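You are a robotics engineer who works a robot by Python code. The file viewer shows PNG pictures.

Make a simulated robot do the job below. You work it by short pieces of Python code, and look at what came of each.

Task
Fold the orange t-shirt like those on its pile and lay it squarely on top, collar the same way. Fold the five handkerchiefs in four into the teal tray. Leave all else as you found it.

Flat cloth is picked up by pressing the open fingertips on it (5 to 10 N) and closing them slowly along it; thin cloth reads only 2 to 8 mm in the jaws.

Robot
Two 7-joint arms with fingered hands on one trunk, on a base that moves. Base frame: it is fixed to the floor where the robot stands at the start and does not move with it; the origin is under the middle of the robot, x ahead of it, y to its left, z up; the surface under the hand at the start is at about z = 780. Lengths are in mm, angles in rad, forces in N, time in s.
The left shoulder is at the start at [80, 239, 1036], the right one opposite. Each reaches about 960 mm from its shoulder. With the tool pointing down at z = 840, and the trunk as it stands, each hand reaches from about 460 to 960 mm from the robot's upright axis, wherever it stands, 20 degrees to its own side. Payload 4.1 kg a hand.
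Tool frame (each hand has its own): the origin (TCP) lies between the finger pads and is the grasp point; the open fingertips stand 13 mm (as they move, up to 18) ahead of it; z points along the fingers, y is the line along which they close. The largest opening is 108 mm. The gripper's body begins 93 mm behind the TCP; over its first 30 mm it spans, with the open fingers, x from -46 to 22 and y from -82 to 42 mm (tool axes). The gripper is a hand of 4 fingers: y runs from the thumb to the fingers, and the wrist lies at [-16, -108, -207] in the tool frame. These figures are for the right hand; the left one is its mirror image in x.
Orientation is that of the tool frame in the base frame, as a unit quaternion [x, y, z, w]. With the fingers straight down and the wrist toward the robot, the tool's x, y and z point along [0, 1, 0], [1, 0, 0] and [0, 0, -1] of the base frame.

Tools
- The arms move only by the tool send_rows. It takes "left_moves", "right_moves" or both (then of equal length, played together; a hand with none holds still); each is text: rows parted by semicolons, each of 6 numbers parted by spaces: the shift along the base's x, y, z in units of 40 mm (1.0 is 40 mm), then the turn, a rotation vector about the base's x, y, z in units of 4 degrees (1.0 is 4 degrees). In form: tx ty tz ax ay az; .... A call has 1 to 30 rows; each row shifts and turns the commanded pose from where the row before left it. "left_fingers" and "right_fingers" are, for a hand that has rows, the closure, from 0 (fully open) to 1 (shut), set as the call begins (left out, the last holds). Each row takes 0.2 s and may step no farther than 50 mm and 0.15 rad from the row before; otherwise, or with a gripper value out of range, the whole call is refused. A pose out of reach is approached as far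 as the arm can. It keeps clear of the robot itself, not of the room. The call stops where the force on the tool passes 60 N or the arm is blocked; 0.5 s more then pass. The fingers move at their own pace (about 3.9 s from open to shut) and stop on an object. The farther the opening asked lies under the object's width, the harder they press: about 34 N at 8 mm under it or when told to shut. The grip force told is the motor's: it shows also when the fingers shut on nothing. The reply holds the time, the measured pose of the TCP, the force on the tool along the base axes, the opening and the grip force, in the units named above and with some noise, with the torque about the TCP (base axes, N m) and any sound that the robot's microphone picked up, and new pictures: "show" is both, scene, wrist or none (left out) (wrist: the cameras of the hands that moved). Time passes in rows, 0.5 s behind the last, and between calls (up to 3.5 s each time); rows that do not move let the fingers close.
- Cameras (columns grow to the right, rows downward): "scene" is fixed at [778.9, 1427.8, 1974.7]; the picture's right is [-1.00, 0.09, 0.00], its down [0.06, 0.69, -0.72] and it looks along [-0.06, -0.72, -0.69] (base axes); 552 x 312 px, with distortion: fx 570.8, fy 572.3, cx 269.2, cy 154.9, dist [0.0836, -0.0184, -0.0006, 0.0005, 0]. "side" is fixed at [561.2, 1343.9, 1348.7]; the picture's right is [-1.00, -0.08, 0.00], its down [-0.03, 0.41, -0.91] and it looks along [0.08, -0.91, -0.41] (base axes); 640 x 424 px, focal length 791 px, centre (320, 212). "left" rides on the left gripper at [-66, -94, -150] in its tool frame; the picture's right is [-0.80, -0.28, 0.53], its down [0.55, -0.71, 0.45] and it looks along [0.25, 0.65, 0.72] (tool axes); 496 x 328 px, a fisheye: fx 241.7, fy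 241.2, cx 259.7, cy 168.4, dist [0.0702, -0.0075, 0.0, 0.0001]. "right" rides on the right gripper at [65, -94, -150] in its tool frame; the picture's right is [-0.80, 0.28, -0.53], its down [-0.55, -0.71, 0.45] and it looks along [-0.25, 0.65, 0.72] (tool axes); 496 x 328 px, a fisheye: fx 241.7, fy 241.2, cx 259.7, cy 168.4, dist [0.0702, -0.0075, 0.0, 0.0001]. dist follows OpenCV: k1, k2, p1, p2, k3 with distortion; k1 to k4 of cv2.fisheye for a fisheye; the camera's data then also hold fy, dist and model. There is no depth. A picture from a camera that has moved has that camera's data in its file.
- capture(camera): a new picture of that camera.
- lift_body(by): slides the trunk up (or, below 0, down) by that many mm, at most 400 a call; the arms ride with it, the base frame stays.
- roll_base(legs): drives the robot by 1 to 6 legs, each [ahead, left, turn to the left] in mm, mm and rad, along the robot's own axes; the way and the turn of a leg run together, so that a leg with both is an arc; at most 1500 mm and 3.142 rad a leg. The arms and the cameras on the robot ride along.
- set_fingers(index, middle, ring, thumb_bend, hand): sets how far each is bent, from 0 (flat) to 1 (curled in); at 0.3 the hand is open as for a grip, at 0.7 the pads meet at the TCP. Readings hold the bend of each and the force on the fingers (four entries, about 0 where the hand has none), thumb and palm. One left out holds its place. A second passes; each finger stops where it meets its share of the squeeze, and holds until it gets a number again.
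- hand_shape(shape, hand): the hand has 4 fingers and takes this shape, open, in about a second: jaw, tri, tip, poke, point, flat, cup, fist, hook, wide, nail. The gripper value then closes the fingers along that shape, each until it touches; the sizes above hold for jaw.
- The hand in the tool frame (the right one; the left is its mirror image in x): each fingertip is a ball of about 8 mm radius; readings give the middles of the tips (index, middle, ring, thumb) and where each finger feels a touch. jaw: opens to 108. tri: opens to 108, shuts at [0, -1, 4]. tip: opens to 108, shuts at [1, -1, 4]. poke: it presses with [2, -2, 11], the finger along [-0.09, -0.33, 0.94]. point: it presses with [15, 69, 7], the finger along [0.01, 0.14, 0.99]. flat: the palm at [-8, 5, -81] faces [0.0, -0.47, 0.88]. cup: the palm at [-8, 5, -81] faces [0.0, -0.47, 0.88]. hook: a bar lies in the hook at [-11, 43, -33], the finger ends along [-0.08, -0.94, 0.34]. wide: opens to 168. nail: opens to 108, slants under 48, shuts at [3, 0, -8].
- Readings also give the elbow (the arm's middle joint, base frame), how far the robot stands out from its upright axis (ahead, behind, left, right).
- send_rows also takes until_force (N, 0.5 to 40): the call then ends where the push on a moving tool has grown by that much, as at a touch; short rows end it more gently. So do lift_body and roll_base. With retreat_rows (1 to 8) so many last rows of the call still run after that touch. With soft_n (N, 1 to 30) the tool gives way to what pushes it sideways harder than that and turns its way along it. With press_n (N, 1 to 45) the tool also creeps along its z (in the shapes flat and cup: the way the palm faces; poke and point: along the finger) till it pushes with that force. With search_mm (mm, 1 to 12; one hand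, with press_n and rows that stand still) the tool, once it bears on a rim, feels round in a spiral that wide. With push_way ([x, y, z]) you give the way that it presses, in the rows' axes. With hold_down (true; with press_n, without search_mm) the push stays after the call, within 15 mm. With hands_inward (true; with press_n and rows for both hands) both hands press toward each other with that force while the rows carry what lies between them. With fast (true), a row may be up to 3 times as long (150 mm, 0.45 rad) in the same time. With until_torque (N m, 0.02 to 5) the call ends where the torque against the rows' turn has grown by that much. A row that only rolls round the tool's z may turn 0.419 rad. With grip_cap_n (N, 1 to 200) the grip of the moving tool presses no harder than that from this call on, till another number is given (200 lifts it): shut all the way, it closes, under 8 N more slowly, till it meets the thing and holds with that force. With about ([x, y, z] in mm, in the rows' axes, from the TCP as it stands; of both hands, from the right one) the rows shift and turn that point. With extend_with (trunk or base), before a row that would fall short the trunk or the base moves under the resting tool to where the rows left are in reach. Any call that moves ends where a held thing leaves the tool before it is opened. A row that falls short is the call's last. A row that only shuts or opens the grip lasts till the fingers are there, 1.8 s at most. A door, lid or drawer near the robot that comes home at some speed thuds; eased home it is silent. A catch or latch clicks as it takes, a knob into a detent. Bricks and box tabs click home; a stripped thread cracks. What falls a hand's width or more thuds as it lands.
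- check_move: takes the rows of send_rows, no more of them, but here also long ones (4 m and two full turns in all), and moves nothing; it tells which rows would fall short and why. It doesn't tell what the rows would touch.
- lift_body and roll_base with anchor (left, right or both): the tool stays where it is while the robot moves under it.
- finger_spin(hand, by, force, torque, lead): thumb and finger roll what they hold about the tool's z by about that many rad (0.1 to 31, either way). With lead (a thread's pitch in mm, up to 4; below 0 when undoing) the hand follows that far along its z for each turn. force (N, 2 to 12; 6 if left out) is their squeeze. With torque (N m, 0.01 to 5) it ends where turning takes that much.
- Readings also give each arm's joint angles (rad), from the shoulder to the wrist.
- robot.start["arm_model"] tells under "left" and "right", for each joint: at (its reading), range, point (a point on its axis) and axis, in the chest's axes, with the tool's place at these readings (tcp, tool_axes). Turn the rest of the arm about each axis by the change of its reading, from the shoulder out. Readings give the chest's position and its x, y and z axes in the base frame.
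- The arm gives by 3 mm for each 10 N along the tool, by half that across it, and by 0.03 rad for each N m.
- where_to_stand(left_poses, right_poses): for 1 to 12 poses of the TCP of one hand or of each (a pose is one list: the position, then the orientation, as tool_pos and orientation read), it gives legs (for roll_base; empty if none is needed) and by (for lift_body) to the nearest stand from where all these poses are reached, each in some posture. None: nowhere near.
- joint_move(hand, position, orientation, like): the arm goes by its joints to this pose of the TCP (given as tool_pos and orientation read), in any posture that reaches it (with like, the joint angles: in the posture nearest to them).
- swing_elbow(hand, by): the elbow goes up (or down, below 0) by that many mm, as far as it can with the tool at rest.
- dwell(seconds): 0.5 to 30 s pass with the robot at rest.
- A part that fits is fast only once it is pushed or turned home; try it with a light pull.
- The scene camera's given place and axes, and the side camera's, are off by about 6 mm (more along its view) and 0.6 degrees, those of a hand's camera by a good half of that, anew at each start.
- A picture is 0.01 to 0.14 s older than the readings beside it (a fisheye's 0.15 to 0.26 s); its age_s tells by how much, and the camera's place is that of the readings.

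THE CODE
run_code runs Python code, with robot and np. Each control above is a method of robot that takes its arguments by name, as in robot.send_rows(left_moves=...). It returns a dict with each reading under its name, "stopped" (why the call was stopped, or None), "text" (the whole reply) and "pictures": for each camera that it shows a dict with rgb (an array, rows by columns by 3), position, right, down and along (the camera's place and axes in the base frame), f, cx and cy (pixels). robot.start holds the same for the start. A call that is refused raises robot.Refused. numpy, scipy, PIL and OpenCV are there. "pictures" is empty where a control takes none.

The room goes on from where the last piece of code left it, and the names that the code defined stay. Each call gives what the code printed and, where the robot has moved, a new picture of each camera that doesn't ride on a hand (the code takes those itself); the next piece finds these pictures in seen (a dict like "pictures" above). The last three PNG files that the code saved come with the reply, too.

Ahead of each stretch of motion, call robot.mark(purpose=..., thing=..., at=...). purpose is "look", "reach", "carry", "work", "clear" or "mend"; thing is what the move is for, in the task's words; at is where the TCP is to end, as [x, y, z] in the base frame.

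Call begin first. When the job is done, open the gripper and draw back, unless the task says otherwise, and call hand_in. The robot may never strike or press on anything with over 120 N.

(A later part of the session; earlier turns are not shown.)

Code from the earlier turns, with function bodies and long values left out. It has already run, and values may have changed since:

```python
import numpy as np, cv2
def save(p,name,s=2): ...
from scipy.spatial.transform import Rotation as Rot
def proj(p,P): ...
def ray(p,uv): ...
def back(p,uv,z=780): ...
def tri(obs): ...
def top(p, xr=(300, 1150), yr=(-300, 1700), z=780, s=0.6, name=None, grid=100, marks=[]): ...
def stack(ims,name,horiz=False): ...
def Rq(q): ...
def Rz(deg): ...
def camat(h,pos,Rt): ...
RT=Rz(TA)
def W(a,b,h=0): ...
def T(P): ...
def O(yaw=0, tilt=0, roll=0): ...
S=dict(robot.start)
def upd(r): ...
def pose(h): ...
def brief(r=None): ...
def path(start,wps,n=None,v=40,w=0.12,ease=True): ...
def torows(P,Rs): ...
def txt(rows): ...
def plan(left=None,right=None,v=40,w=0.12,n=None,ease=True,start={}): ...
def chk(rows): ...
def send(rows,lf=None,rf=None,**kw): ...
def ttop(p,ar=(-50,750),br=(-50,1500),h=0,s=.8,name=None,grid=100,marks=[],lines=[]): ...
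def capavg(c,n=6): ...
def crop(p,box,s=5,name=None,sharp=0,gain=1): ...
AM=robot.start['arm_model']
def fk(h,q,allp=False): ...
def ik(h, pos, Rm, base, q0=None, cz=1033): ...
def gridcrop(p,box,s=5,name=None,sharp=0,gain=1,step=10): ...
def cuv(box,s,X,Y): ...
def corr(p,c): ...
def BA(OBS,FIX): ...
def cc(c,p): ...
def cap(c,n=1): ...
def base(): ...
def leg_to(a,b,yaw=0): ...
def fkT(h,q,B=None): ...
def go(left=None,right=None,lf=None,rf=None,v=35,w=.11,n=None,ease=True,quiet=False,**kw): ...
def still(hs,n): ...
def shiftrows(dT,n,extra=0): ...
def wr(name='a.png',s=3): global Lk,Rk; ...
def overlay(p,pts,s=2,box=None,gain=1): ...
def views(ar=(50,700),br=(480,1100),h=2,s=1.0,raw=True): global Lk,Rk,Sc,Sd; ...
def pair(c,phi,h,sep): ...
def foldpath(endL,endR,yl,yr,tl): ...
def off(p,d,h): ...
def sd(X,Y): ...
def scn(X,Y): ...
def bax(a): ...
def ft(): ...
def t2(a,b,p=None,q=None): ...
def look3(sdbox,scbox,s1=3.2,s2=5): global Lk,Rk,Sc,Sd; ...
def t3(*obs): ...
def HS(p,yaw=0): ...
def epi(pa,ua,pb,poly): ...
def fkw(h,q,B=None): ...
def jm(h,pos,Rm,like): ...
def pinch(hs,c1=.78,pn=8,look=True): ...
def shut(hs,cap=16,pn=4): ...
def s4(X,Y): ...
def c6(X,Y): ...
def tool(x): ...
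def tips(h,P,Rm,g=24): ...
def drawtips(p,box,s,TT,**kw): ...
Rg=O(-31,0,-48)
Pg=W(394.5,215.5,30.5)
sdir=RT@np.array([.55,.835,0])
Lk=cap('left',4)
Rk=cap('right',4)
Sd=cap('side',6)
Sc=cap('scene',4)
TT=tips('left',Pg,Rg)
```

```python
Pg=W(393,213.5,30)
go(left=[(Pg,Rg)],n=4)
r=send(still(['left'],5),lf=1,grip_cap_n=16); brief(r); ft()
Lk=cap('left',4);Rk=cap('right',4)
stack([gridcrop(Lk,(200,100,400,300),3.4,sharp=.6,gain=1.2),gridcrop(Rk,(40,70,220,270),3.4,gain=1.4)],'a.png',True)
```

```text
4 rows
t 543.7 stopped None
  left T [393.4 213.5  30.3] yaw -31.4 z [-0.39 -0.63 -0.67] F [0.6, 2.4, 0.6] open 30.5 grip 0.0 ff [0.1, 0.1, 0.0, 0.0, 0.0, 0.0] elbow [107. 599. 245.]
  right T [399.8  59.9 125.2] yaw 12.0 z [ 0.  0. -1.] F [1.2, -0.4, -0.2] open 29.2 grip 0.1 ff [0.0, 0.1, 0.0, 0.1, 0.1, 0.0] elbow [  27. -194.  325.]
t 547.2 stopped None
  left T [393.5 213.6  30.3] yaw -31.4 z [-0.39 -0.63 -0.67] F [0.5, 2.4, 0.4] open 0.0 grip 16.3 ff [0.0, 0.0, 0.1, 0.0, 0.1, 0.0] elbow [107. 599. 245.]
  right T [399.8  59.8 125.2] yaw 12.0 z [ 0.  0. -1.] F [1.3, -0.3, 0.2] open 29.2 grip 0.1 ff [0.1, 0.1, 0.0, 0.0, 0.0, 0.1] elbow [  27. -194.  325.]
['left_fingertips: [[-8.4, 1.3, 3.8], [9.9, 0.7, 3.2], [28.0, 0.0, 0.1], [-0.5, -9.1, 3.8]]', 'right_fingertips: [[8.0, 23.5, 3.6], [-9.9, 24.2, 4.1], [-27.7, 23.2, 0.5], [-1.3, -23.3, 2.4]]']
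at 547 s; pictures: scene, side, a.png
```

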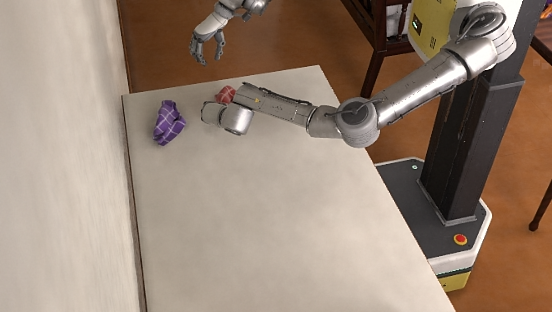

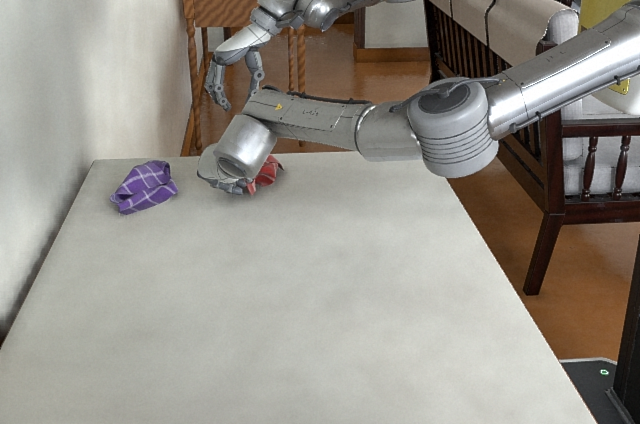

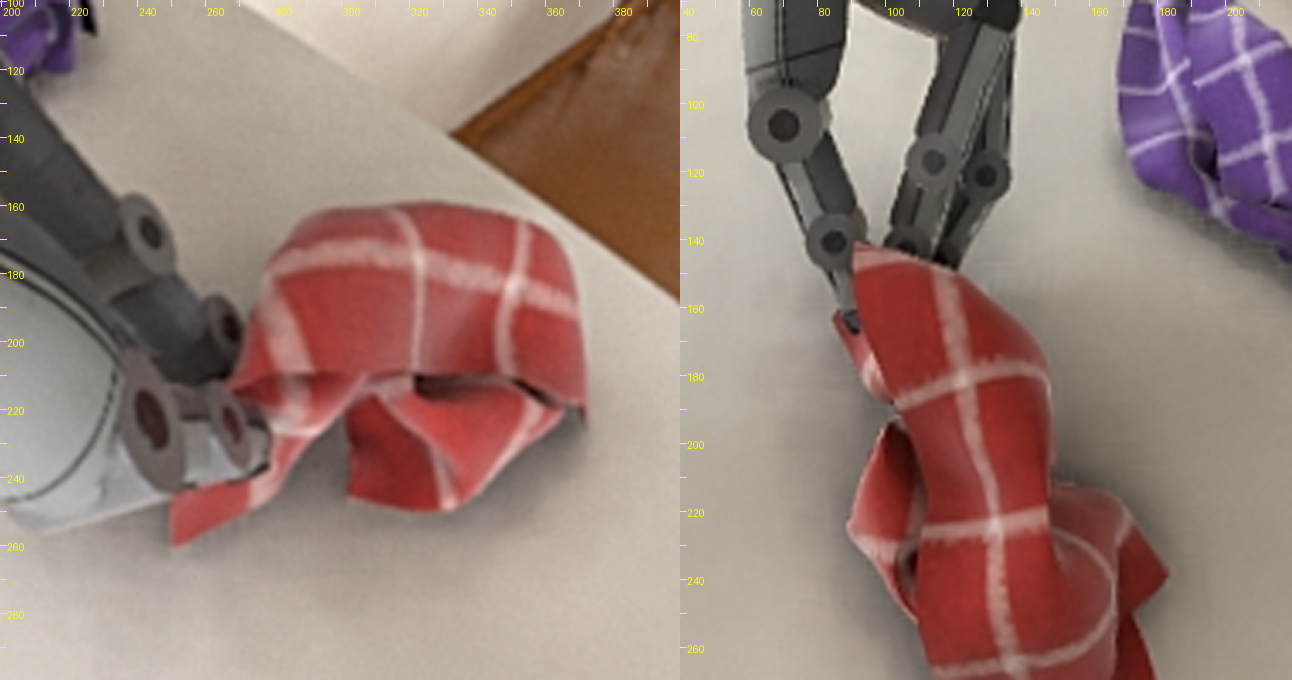

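```python
robot.mark(purpose='work',thing='red handkerchief',at=W(330,340,230).tolist())
go(left=[(W(385,225,100),O(-25,0,-30)),(W(355,280,180),O(-12,0,-10)),(W(330,340,225),O(-5,0,0))],right=[(W(340,90,170),O(10,0))],v=26,w=.1)
look3((200,60,380,260),(190,40,320,170),s1=3.6,s2=5.5)
```

```text
13 rows
t 550.6 stopped None
  left T [329.9 340.3 225.2] yaw -5.0 z [ 0.01  0.   -1.  ] F [0.2, 0.3, -1.5] open 0.0 grip 15.7 ff [0.0, 0.0, 0.0, 0.0, 0.1, 0.1] elbow [108. 690. 466.]
  right T [340.   90.1 169.2] yaw 9.9 z [ 0.  0. -1.] F [0.9, 0.0, -1.4] open 29.2 grip 0.0 ff [0.0, 0.0, 0.0, 0.0, 0.0, 0.0] elbow [  15. -209.  346.]
at 551 s; pictures: scene, side, a.png, c.png
```

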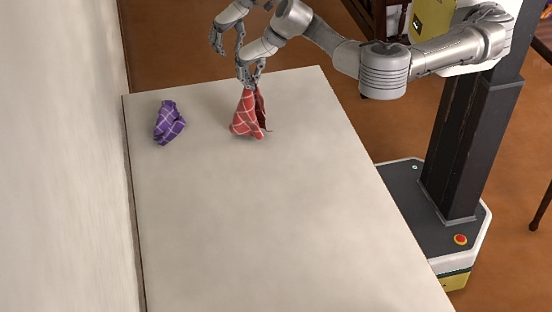

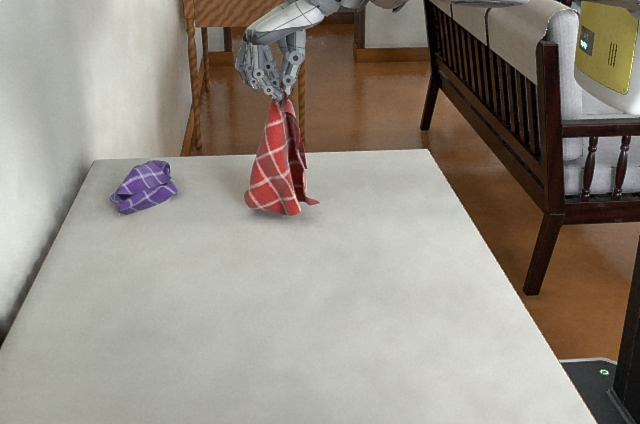

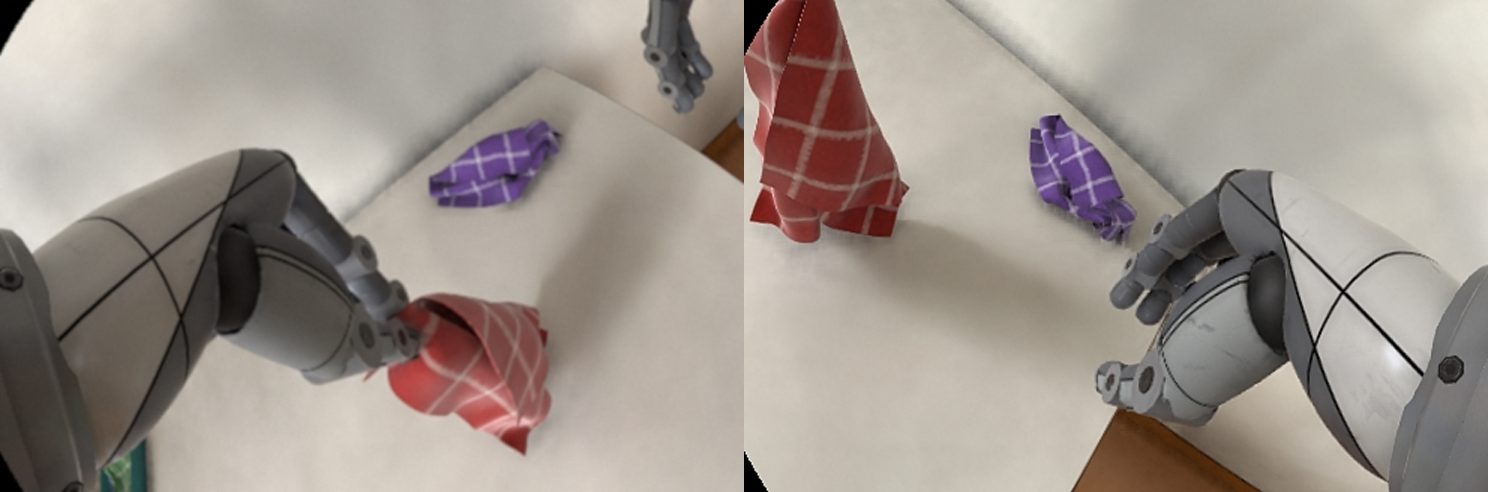

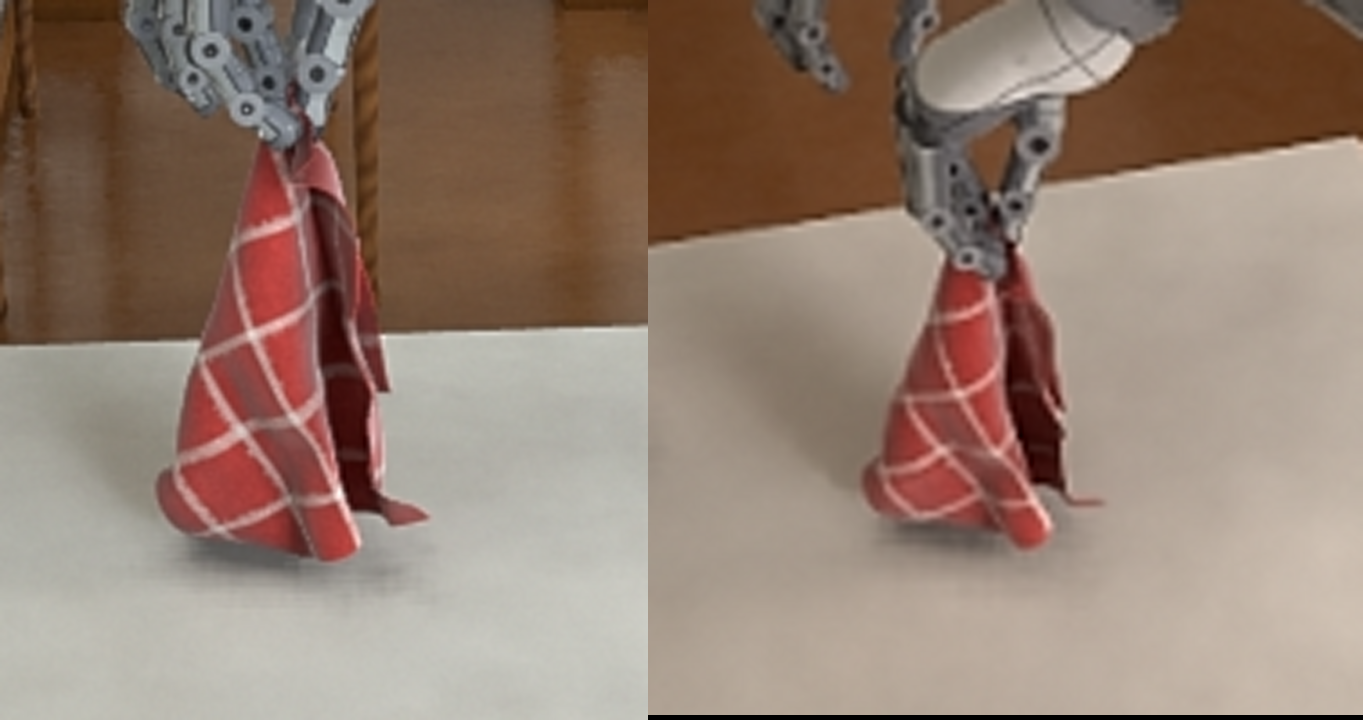

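```python
Lk=cap('left',6);Rk=cap('right',6);Sd=cap('side',8);Sc=cap('scene',8)
stack([gridcrop(Lk,(235,180,385,315),5,sharp=.8,gain=1.2),gridcrop(Rk,(0,0,130,175),4.5,sharp=.8,gain=1.7)],'a.png',True)
stack([gridcrop(Sd,(235,85,330,225),6,sharp=.8,gain=1.2),gridcrop(Sc,(220,70,285,148),10,sharp=.7,gain=1.2)],'c.png',True)
```

```text
at 552 s; pictures: a.png, c.png
```

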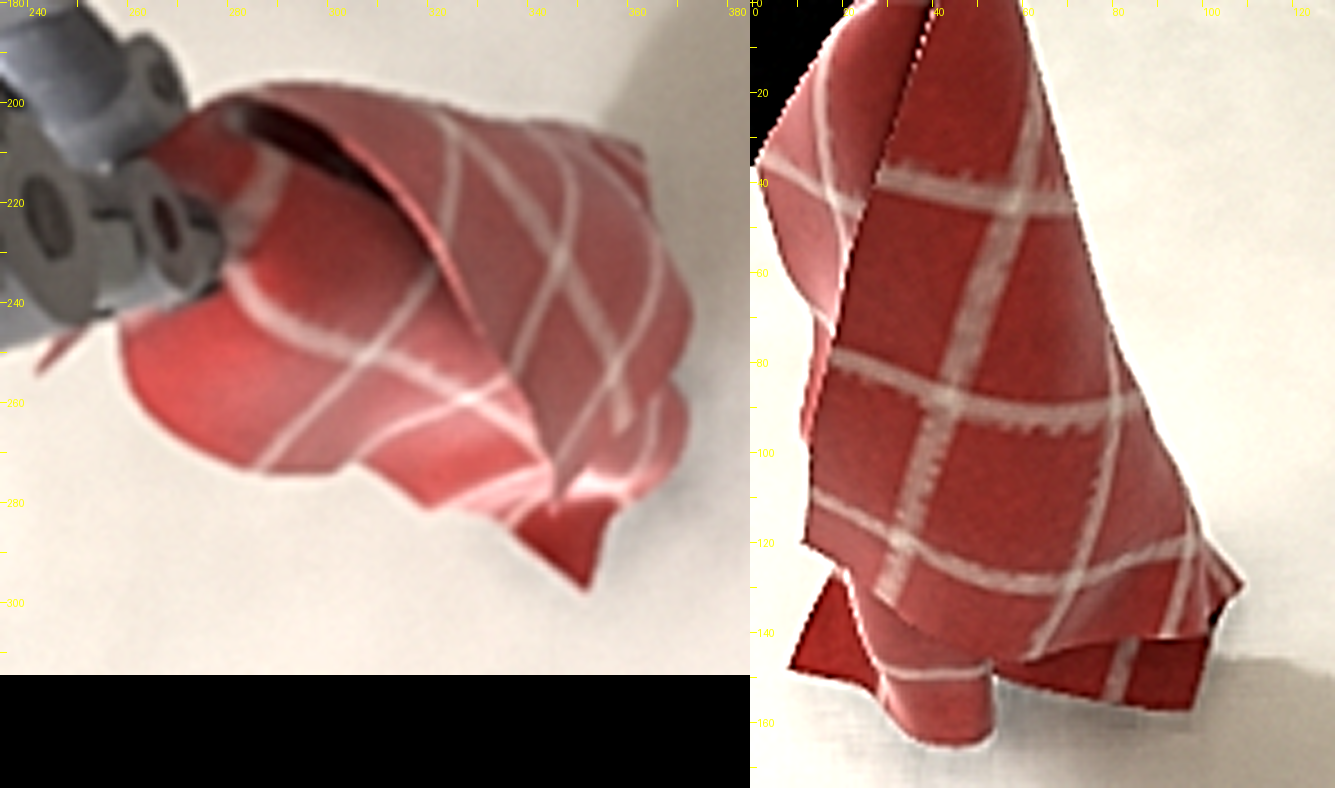

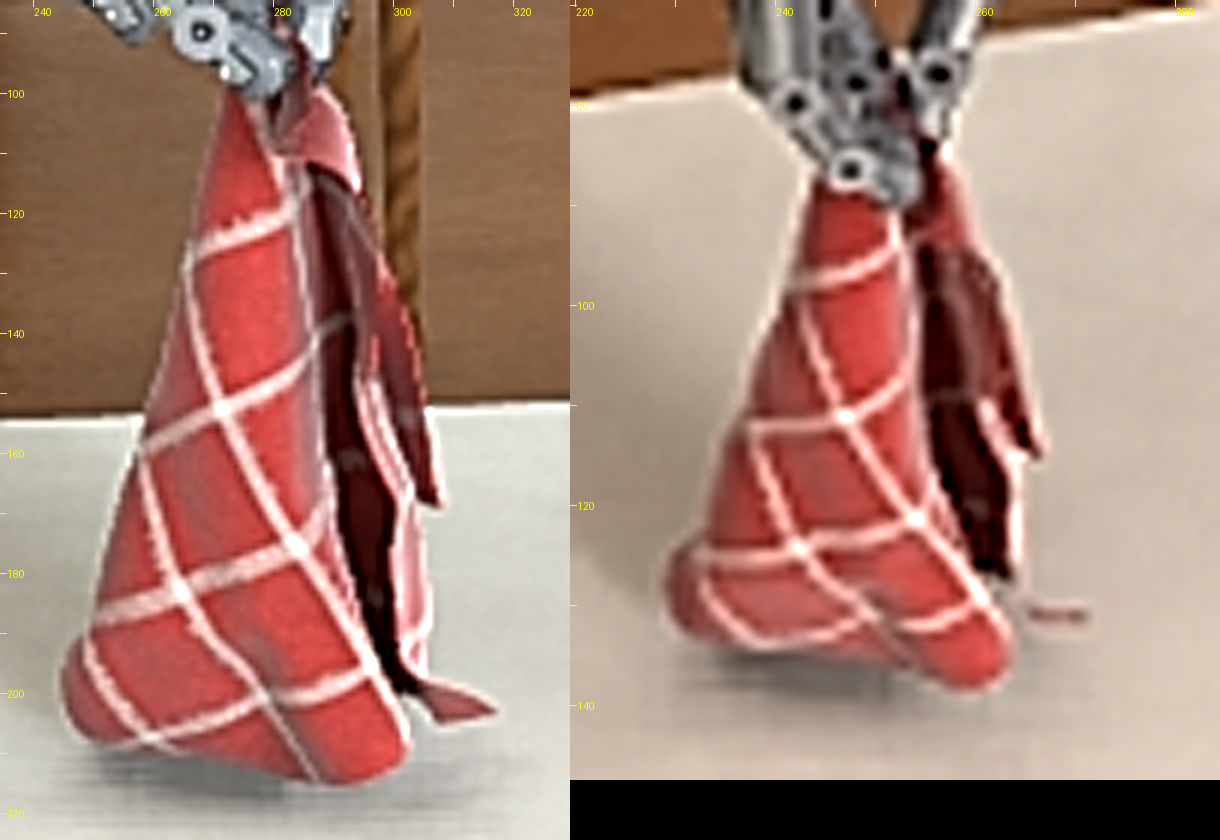

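```python
pts={'C2':[(Lk,(343.5,283)),(Rk,(11,119.5)),(Sd,(307.5,169)),(Sc,(266,115))],
'e1':[(Lk,(343.5,273)),(Rk,(13,108.5))],
'x11':[(Lk,(355.5,255.5)),(Rk,(33.5,119))],
'bot1':[(Lk,(358.5,265)),(Rk,(29.5,131.5))],
'e2':[(Lk,(335,253.5)),(Rk,(18,78.5))],
'x21':[(Lk,(344.5,231.5)),(Rk,(43,88))],
'e3':[(Lk,(321,227)),(Rk,(28,38))],
'x31':[(Lk,(323,207)),(Rk,(58,44))],
'x12':[(Lk,(364,231)),(Rk,(71,128))],
'C4':[(Lk,(350,298)),(Rk,(8,148)),(Sd,(317,203)),(Sc,(271,131))],
'inner fold bottom':[(Lk,(368,272)),(Rk,(43,165))],
'C3':[(Rk,(97,157)),(Lk,(361,209))],
'left lobe':[(Sd,(293,215)),(Sc,(259,138.3))],
'top bend':[(Lk,(282,198)),(Sd,(277,95))],
'inner contour':[(Lk,(319,281)),(Sd,(295,148)),(Sc,(261,110))],
}
for n,o in pts.items(): print(n,t3(*o))
```

```text
C2 ([281.7, 335.5, 90.7], [1.3, 0.9, 0.7, 1.4])
e1 ([285.3, 326.9, 112.7], [0.5, 0.5])
x11 ([296.1, 307.5, 105.7], [0.2, 0.2])
bot1 ([289.7, 312.3, 85.6], [0.1, 0.1])
e2 ([295.4, 317.5, 153.4], [1.2, 1.2])
x21 ([310.2, 300.1, 146.2], [1.0, 1.0])
e3 ([306.6, 309.5, 194.6], [1.5, 1.5])
x31 ([326.6, 300.6, 184.5], [0.1, 0.1])
x12 ([322.2, 285.1, 87.6], [3.7, 3.7])
C4 ([268.4, 348.3, 34.9], [1.2, 1.8, 1.0, 2.6])
inner fold bottom ([290.7, 314.4, 6.6], [1.3, 1.3])
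C3 ([358.6, 270.3, 21.8], [9.2, 9.2])
left lobe ([307.9, 344.2, 11.8], [0.3, 0.3])
top bend ([332.7, 320.3, 215.9], [4.1, 4.1])
inner contour ([297.9, 349.2, 128.5], [8.9, 6.6, 4.0])
at 552 s; pictures: none, as the robot has not moved
```

```python
B=base()
def best_ik(h,P,Rm,B,n=8,cz=1163):
    rs=np.random.RandomState(0); lo,hi=np.array(AM[h]['range']).T; out=[]
    for i in range(n):
        q0=np.array(S[h+'_joint angles'])+(rs.randn(7)*.5 if i else 0)
        e,q=ik(h,P,Rm,B,q0=q0,cz=cz)
        if e<2: out.append((min((q-lo).min(),(hi-q).min()),q))
    return max(out,key=lambda x:x[0]) if out else None
for (a,b) in [(380,300),(380,380)]:
    for yl,rl in [(20,0),(20,25),(40,0),(40,25),(60,0)]:
        o=best_ik('left',W(a,b,340),O(yl,0,rl),B,n=4); print('L',a,b,yl,rl,None if o is None else (round(o[0],2),o[1].round(2)))
    for yr,rr in [(-70,60),(-90,60),(-90,85),(-110,75)]:
        o=best_ik('right',W(a-40,b-20,200),O(yr,0,rr),B,n=4); print('R',a,b,yr,rr,None if o is None else (round(o[0],2),o[1].round(2)))
```

```text
L 380 300 20 0 (np.float64(0.58), array([ 1.95,  0.6 , -1.61,  1.59,  1.37, -1.43,  1.76]))
L 380 300 20 25 (np.float64(0.33), array([ 2.02,  0.33, -1.73,  1.25,  1.49, -1.68,  1.42]))
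L 380 300 40 0 (np.float64(0.41), array([ 2.  ,  0.5 , -1.66,  1.45,  1.49, -1.6 ,  2.  ]))
L 380 300 40 25 (np.float64(0.13), array([ 1.98,  0.17, -1.72,  0.89,  1.56, -1.88,  1.51]))
L 380 300 60 0 (np.float64(0.25), array([ 2.01,  0.38, -1.68,  1.25,  1.62, -1.76,  2.21]))
R 380 300 -70 60 (np.float64(0.25), array([ 0.65,  0.07, -0.76,  1.81, -0.6 , -1.76,  2.29]))
R 380 300 -90 60 (np.float64(0.05), array([ 0.73, -0.1 , -0.72,  1.54, -0.8 , -1.96,  2.44]))
R 380 300 -90 85 (np.float64(0.13), array([ 0.67,  0.03, -0.92,  1.48, -0.98, -1.81,  2.87]))
R 380 300 -110 75 (np.float64(0.05), array([ 0.75, -0.27, -0.6 ,  1.16, -1.17, -1.96,  2.78]))
L 380 380 20 0 (np.float64(0.58), array([ 1.89,  0.79, -1.59,  1.73,  1.32, -1.42,  1.71]))
L 380 380 20 25 (np.float64(0.36), array([ 2.  ,  0.54, -1.75,  1.46,  1.44, -1.65,  1.44]))
L 380 380 40 0 (np.float64(0.42), array([ 1.95,  0.69, -1.65,  1.62,  1.43, -1.58,  1.98]))
L 380 380 40 25 (np.float64(0.17), array([ 1.98,  0.41, -1.75,  1.2 ,  1.56, -1.83,  1.59]))
L 380 380 60 0 (np.float64(0.28), array([ 1.99,  0.58, -1.69,  1.45,  1.58, -1.73,  2.22]))
R 380 380 -70 60 (np.float64(0.18), array([ 0.77, -0.02, -0.88,  1.64, -0.57, -1.82,  2.43]))
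R 380 380 -90 60 (np.float64(0.05), array([ 0.81, -0.25, -0.74,  1.31, -0.81, -1.96,  2.54]))
R 380 380 -90 85 (np.float64(0.05), array([ 0.77, -0.14, -0.95,  1.25, -0.97, -1.85,  2.95]))
R 380 380 -110 75 None
at 552 s; pictures: none, as the robot has not moved
```

```python
robot.mark(purpose='reach',thing='red handkerchief',at=W(280,200,215).tolist())
go(left=[(W(375,340,340),O(38,0,8))],right=[(W(300,170,215),O(-30,0,42))],v=26,w=.09)
upd(robot.dwell(seconds=.6))
look3((190,10,370,230),(180,0,320,150),s1=3.4,s2=5)
```

```text
13 rows
t 555.7 stopped None
  left T [374.7 338.9 340.2] yaw 38.1 z [-0.08  0.11 -0.99] F [-0.5, 0.5, -2.1] open 0.0 grip 16.9 ff [0.1, 0.1, 0.0, 0.0, 0.0, 0.1] elbow [114. 559. 553.]
  right T [300.1 170.4 216.2] yaw -29.9 z [ 0.33  0.58 -0.75] F [1.5, -0.9, -1.0] open 29.2 grip 0.1 ff [0.0, 0.0, 0.1, 0.1, 0.0, 0.0] elbow [  -8. -191.  239.]
at 557 s; pictures: scene, side, a.png, c.png
```

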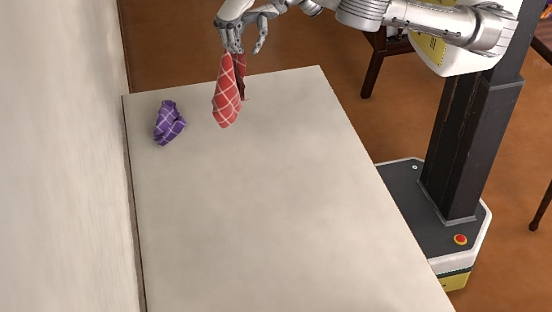

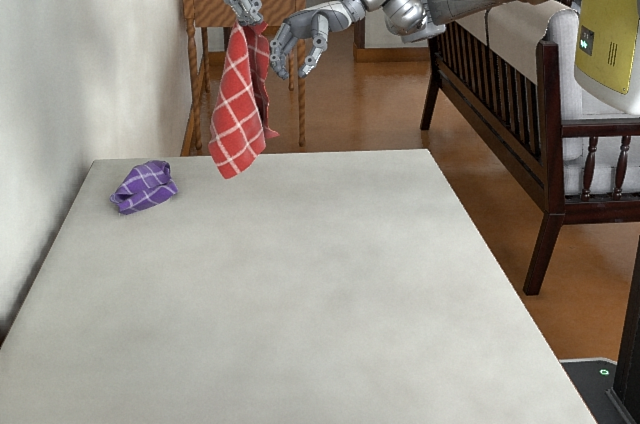

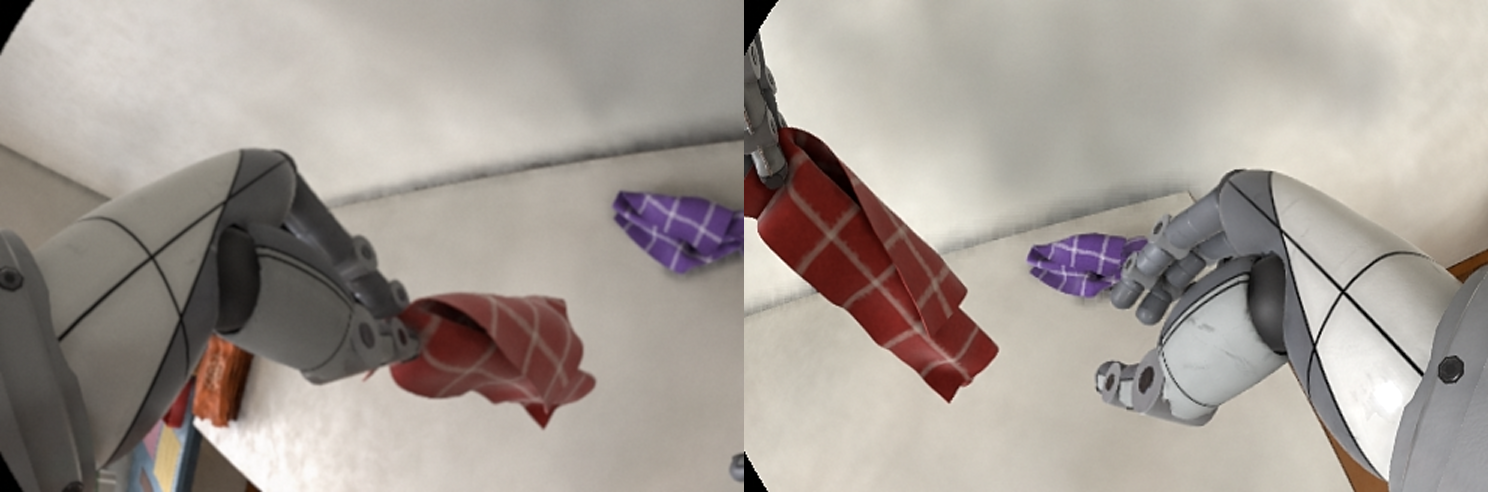

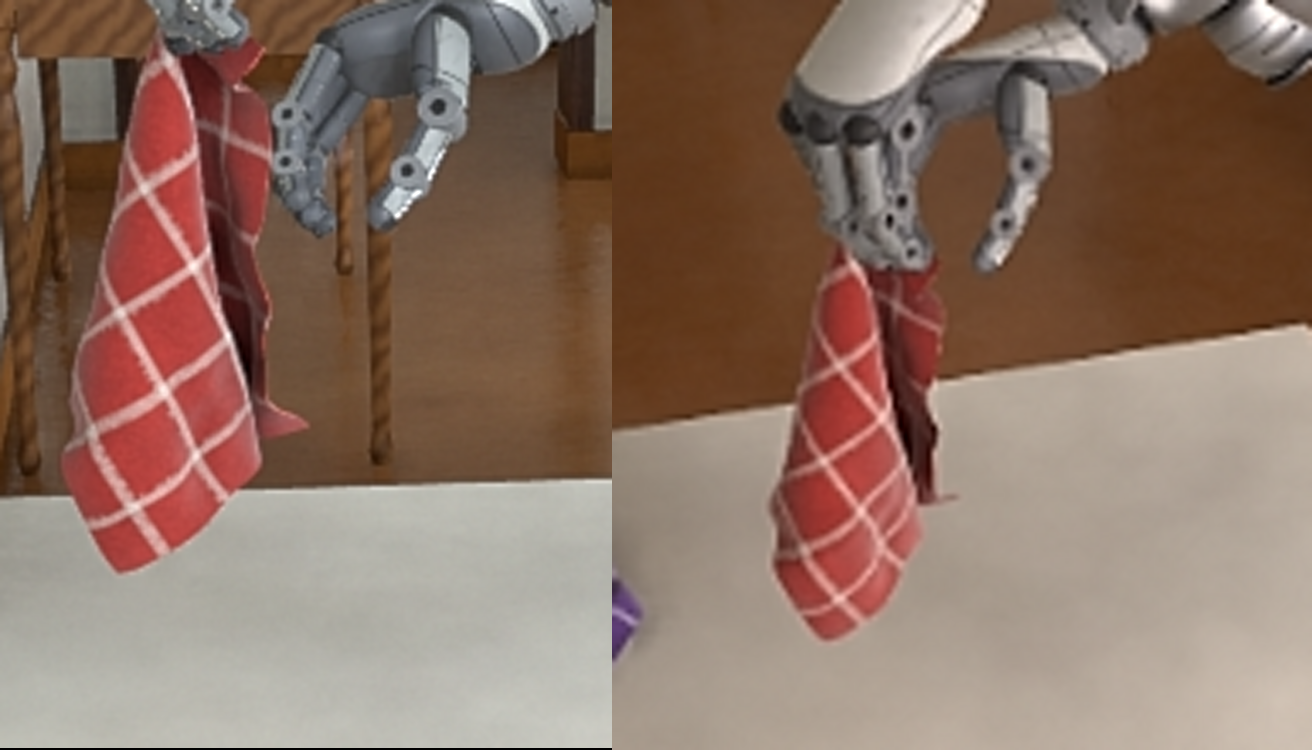

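```python
Lk=cap('left',6);Rk=cap('right',6);Sd=cap('side',8);Sc=cap('scene',8)
stack([gridcrop(Lk,(250,180,405,295),5,sharp=.8,gain=1.6),gridcrop(Rk,(0,75,180,280),4,sharp=.8,gain=2)],'a.png',True)
stack([gridcrop(Sd,(200,10,295,185),5,sharp=.8,gain=1.3),gridcrop(Sc,(205,40,265,135),9,sharp=.7,gain=1.3)],'c.png',True)
```

```text
at 559 s; pictures: a.png, c.png
```

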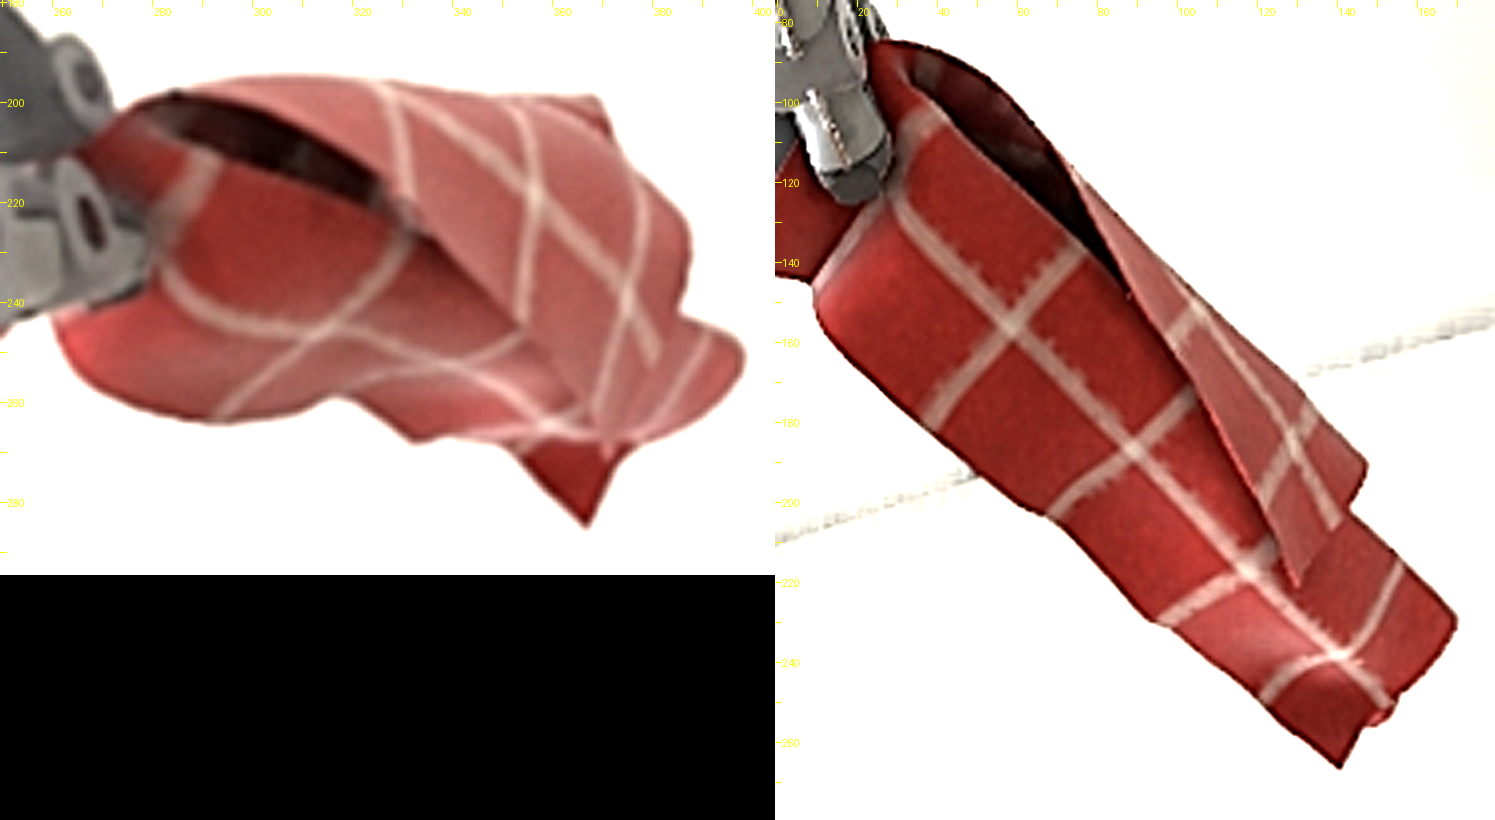

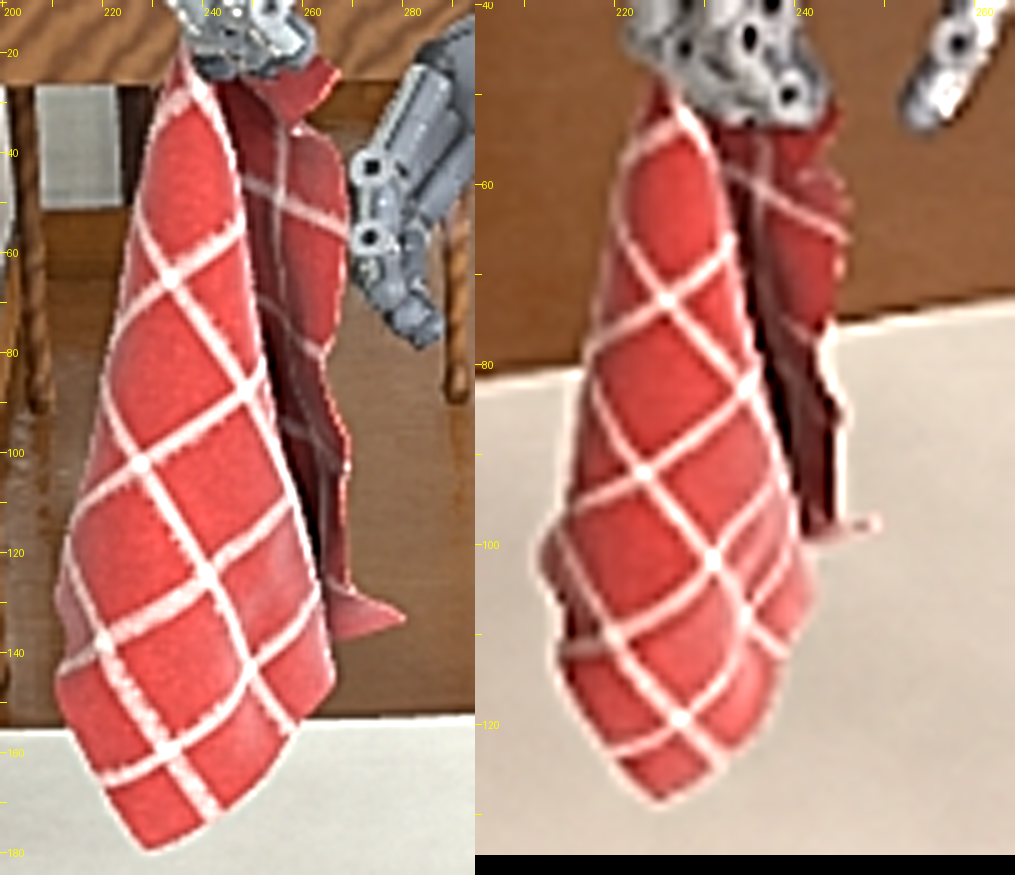

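```python
pts={'C2':[(Lk,(371,271.5)),(Rk,(130,221))],
'e1':[(Lk,(367.5,260.5)),(Rk,(121,201))],
'x11':[(Lk,(375,238)),(Rk,(129.5,186))],
'bot1':[(Lk,(381,251)),(Rk,(139.5,205))],
'e2':[(Lk,(353.5,244)),(Rk,(99,160))],
'x21':[(Lk,(356,219)),(Rk,(104.5,151))],
'in1':[(Lk,(315,245.5)),(Rk,(59,155.5)),(Sd,(256,50))],
'in2':[(Lk,(338,252.5)),(Rk,(89.5,186.5))],
'in3':[(Lk,(359,264.5)),(Rk,(118,217))],
'in edge1':[(Lk,(293,263)),(Rk,(38,181)),(Sd,(269,56))],
'in edge2':[(Lk,(315,259)),(Rk,(68,203)),(Sd,(264,80))],
'in edge3':[(Lk,(333,267.5)),(Rk,(96,229)),(Sd,(269.5,101))],
'C4':[(Lk,(366.5,285)),(Rk,(140.5,266)),(Sd,(280.5,133)),(Sc,(249,97.5))],
'inner lobe':[(Lk,(398,251)),(Rk,(169.5,230))],
'opp':[(Sd,(229.5,180)),(Sc,(225,129))],
}
PT={}
for n,o in pts.items(): PT[n]=np.array(t3(*o)[0]); print(n,t3(*o))
v1=PT['x11']-PT['e1']; v2=PT['e2']-PT['C2']; n=np.cross(v2,v1); n/=np.linalg.norm(n); print('normal',n,np.degrees(np.arctan2(n[1],n[0])),v1,v2)
for k in ('in2','in3','inner lobe'): print(k,(PT[k]-PT['e1'])@n,(PT[k]-PT['e1'])@v1/np.linalg.norm(v1))
```

```text
C2 ([346.3, 290.2, 202.4], [1.2, 1.2])
e1 ([357.2, 290.7, 221.6], [1.4, 1.4])
x11 ([381.3, 287.8, 216.5], [1.5, 1.5])
bot1 ([369.7, 284.3, 197.2], [1.6, 1.6])
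e2 ([369.3, 292.1, 265.7], [0.6, 0.6])
x21 ([392.6, 296.1, 259.1], [1.3, 1.3])
in1 ([361.2, 318.8, 287.0], [1.6, 1.4, 1.2])
in2 ([360.6, 313.2, 246.8], [0.5, 0.5])
in3 ([352.0, 303.5, 206.1], [0.9, 0.9])
in edge1 ([342.1, 340.0, 281.9], [1.6, 1.1, 1.6])
in edge2 ([349.9, 338.7, 243.5], [0.9, 0.7, 0.4])
in edge3 ([343.0, 331.3, 206.7], [1.5, 1.1, 1.3])
C4 ([326.2, 308.3, 145.5], [1.5, 1.4, 1.5, 0.7])
inner lobe ([375.7, 276.5, 134.2], [1.8, 1.8])
opp ([411.2, 356.8, 84.0], [0.4, 0.4])
normal [ 0.10501067  0.99214793 -0.06793565] 83.95820850691621 [24.1 -2.9 -5.1] [23.   1.9 63.3]
in2 20.96838629018371 -4.508577845633777
in3 13.206440498658214 -3.361980743516088
inner lobe -6.208227512644888 37.60588533552599
at 559 s; pictures: none, as the robot has not moved
```

```python
Rg=O(-65,0,65); Pg=W(368,285,218)
wp=[(W(318,262,232),O(-58,0,60)),(W(330,284,232),Rg)]
print(chk(plan(right=wp+[(Pg,Rg)]))); print(np.round(S['right_joint angles'],2))
robot.mark(purpose='reach',thing='red handkerchief',at=Pg.tolist())
go(right=wp,rf=.78,v=25,w=.09); print(np.round(S['right_joint angles'],2))
Lk=cap('left',4);Rk=cap('right',4);Sd=cap('side',6)
TT=tips('right',Pg,Rg,g=20.5)
stack([drawtips(Lk,(250,170,450,328),3.8,TT,sharp=.8,gain=1.4),drawtips(Rk,(120,100,330,300),3.4,TT,sharp=.8,gain=1.7)],'a.png',True)
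```

```text
every row is in reach
right fingertips at the last pose, as now bent (base frame): [[791.0, 72.0, 1005.0], [785.0, 68.0, 988.0], [775.0, 62.0, 974.0], [761.0, 108.0, 997.0]]
[ 0.76  0.92 -0.81  2.33  0.42 -1.42  2.09]
10 rows
t 561.9 stopped None
  left T [375.1 340.  340.6] yaw 38.0 z [-0.08  0.11 -0.99] F [-0.6, 0.5, -1.2] open 0.0 grip 16.3 ff [0.0, 0.0, 0.0, 0.0, 0.1, 0.0] elbow [114. 559. 553.]
  right T [330.6 283.7 231. ] yaw -64.9 z [ 0.82  0.39 -0.42] F [-0.5, -1.8, -2.1] open 24.0 grip 0.1 ff [0.1, 0.0, 0.1, 0.0, 0.0, 0.0] elbow [ 40.  17. 138.]
[ 0.8   0.31 -0.98  1.99 -0.39 -1.86  2.54]
at 562 s; pictures: scene, side, a.png
```

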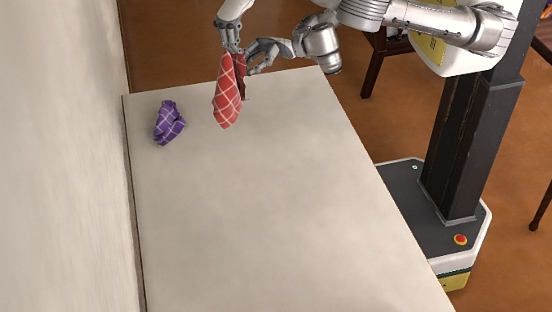

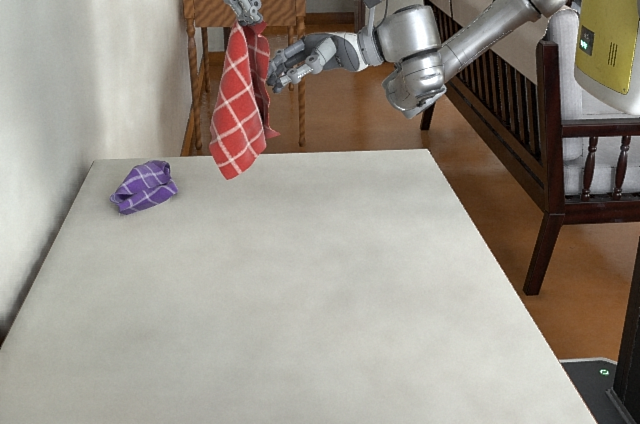

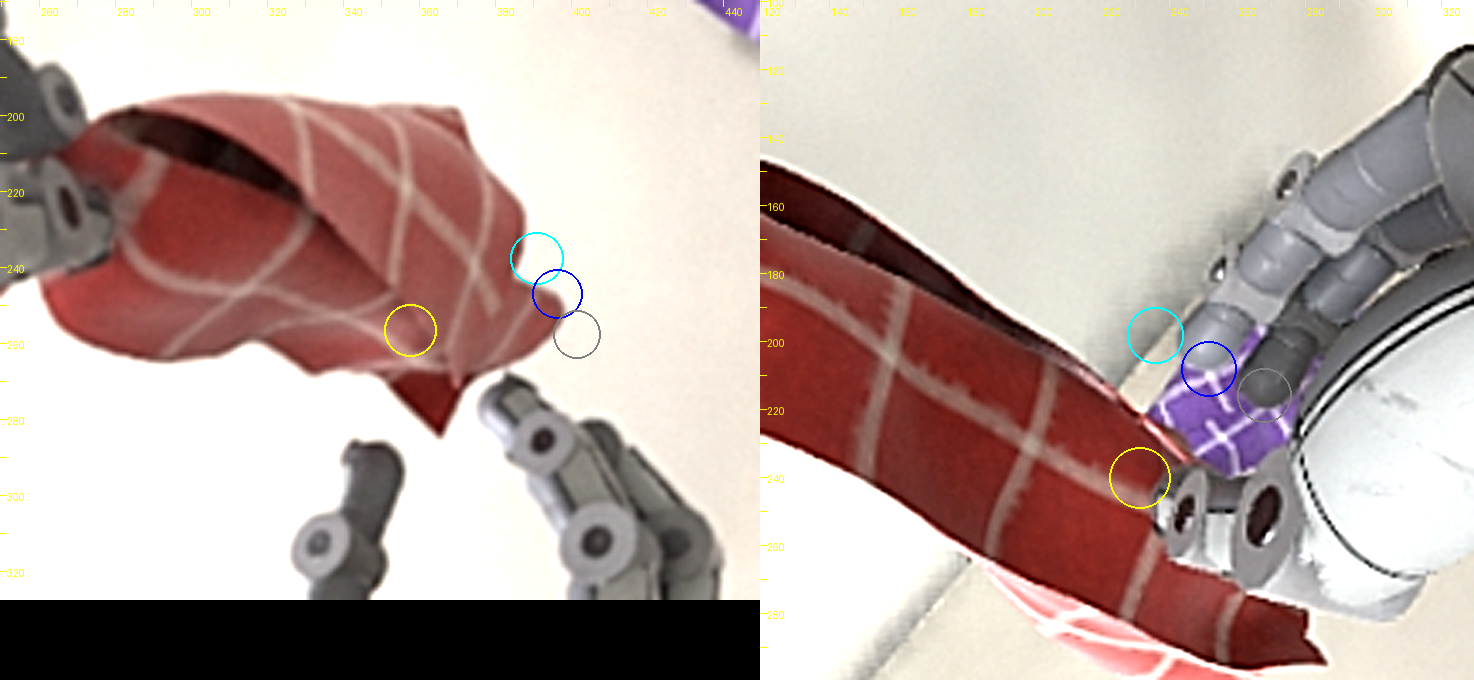

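```python
go(right=[(Pg,Rg)],n=5)
Lk=cap('left',4);Rk=cap('right',4)
stack([gridcrop(Lk,(250,170,450,328),3.8,sharp=.8,gain=1.4),gridcrop(Rk,(120,100,330,300),3.4,sharp=.8,gain=1.7)],'a.png',True)
```

```text
5 rows
t 563.4 stopped None
  left T [374.9 340.  340.7] yaw 38.0 z [-0.08  0.11 -0.99] F [-0.1, 0.4, -1.0] open 0.0 grip 16.3 ff [0.1, 0.0, 0.0, 0.0, 0.0, 0.1] elbow [114. 559. 553.]
  right T [367.3 285.6 218.5] yaw -65.1 z [ 0.82  0.38 -0.42] F [0.8, -1.1, -0.9] open 24.0 grip 0.1 ff [0.0, 0.0, 0.0, 0.1, 0.1, 0.1] elbow [ 28.  38. 121.]
at 564 s; pictures: scene, side, a.png
```

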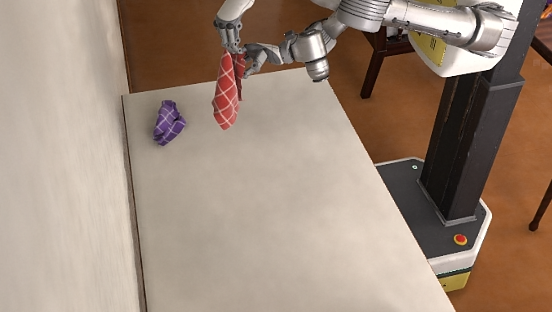

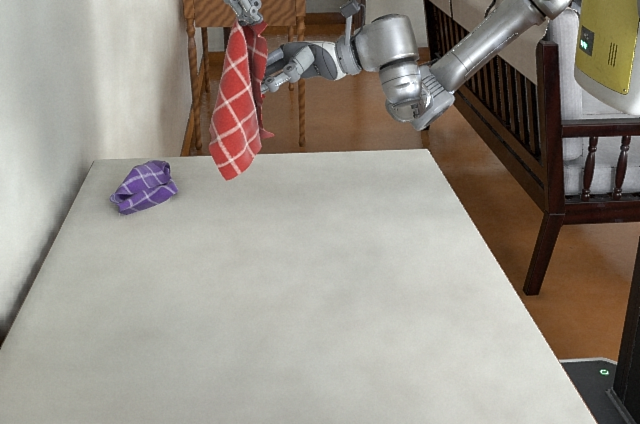

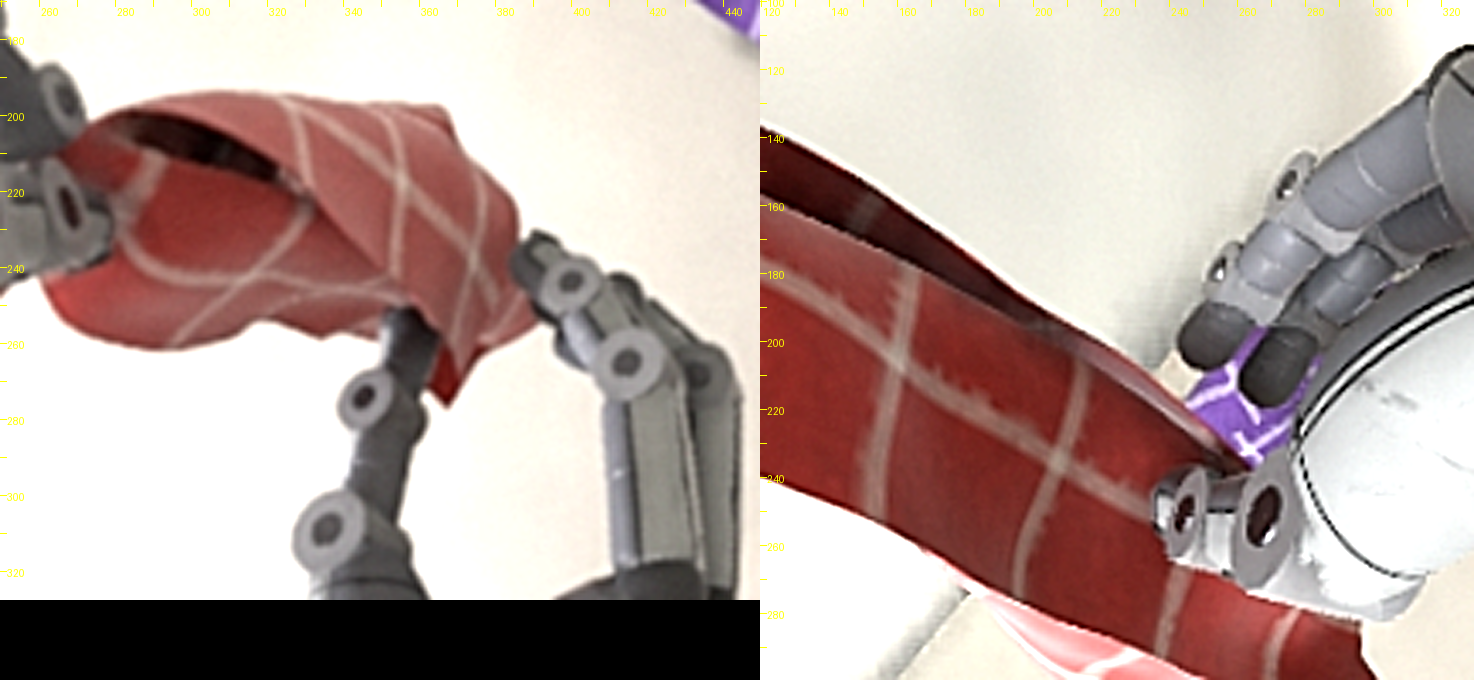

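```python
rows={'right':np.r_[shiftrows((4,-1,-1),2),np.zeros((3,6))]}
r=send(rows,rf=1,grip_cap_n=16); brief(r); ft()
Lk=cap('left',4);Rk=cap('right',4)
stack([gridcrop(Lk,(250,170,450,328),3.8,sharp=.8,gain=1.4),gridcrop(Rk,(120,100,330,300),3.4,sharp=.8,gain=1.7)],'a.png',True)
```

```text
t 565.8 stopped None
  left T [375.  340.1 340.7] yaw 38.0 z [-0.08  0.11 -0.99] F [-0.2, 0.4, -0.8] open 0.0 grip 15.6 ff [0.0, 0.0, 0.0, 0.1, 0.0, 0.1] elbow [114. 559. 553.]
  right T [371.8 284.4 217.3] yaw -65.2 z [ 0.82  0.38 -0.42] F [0.5, 0.7, -1.6] open 0.0 grip 16.2 ff [0.0, 0.0, 0.0, 0.0, 0.1, 0.1] elbow [ 29.  37. 121.]
['left_fingertips: [[-8.4, 1.3, 3.8], [9.5, -1.5, 2.6], [28.0, 0.0, 0.1], [-0.5, -9.1, 3.8]]', 'right_fingertips: [[9.8, 4.4, 5.2], [-9.9, 4.8, 5.2], [-27.5, 1.2, -0.6], [1.0, -7.7, 5.3]]']
at 566 s; pictures: scene, side, a.png
```

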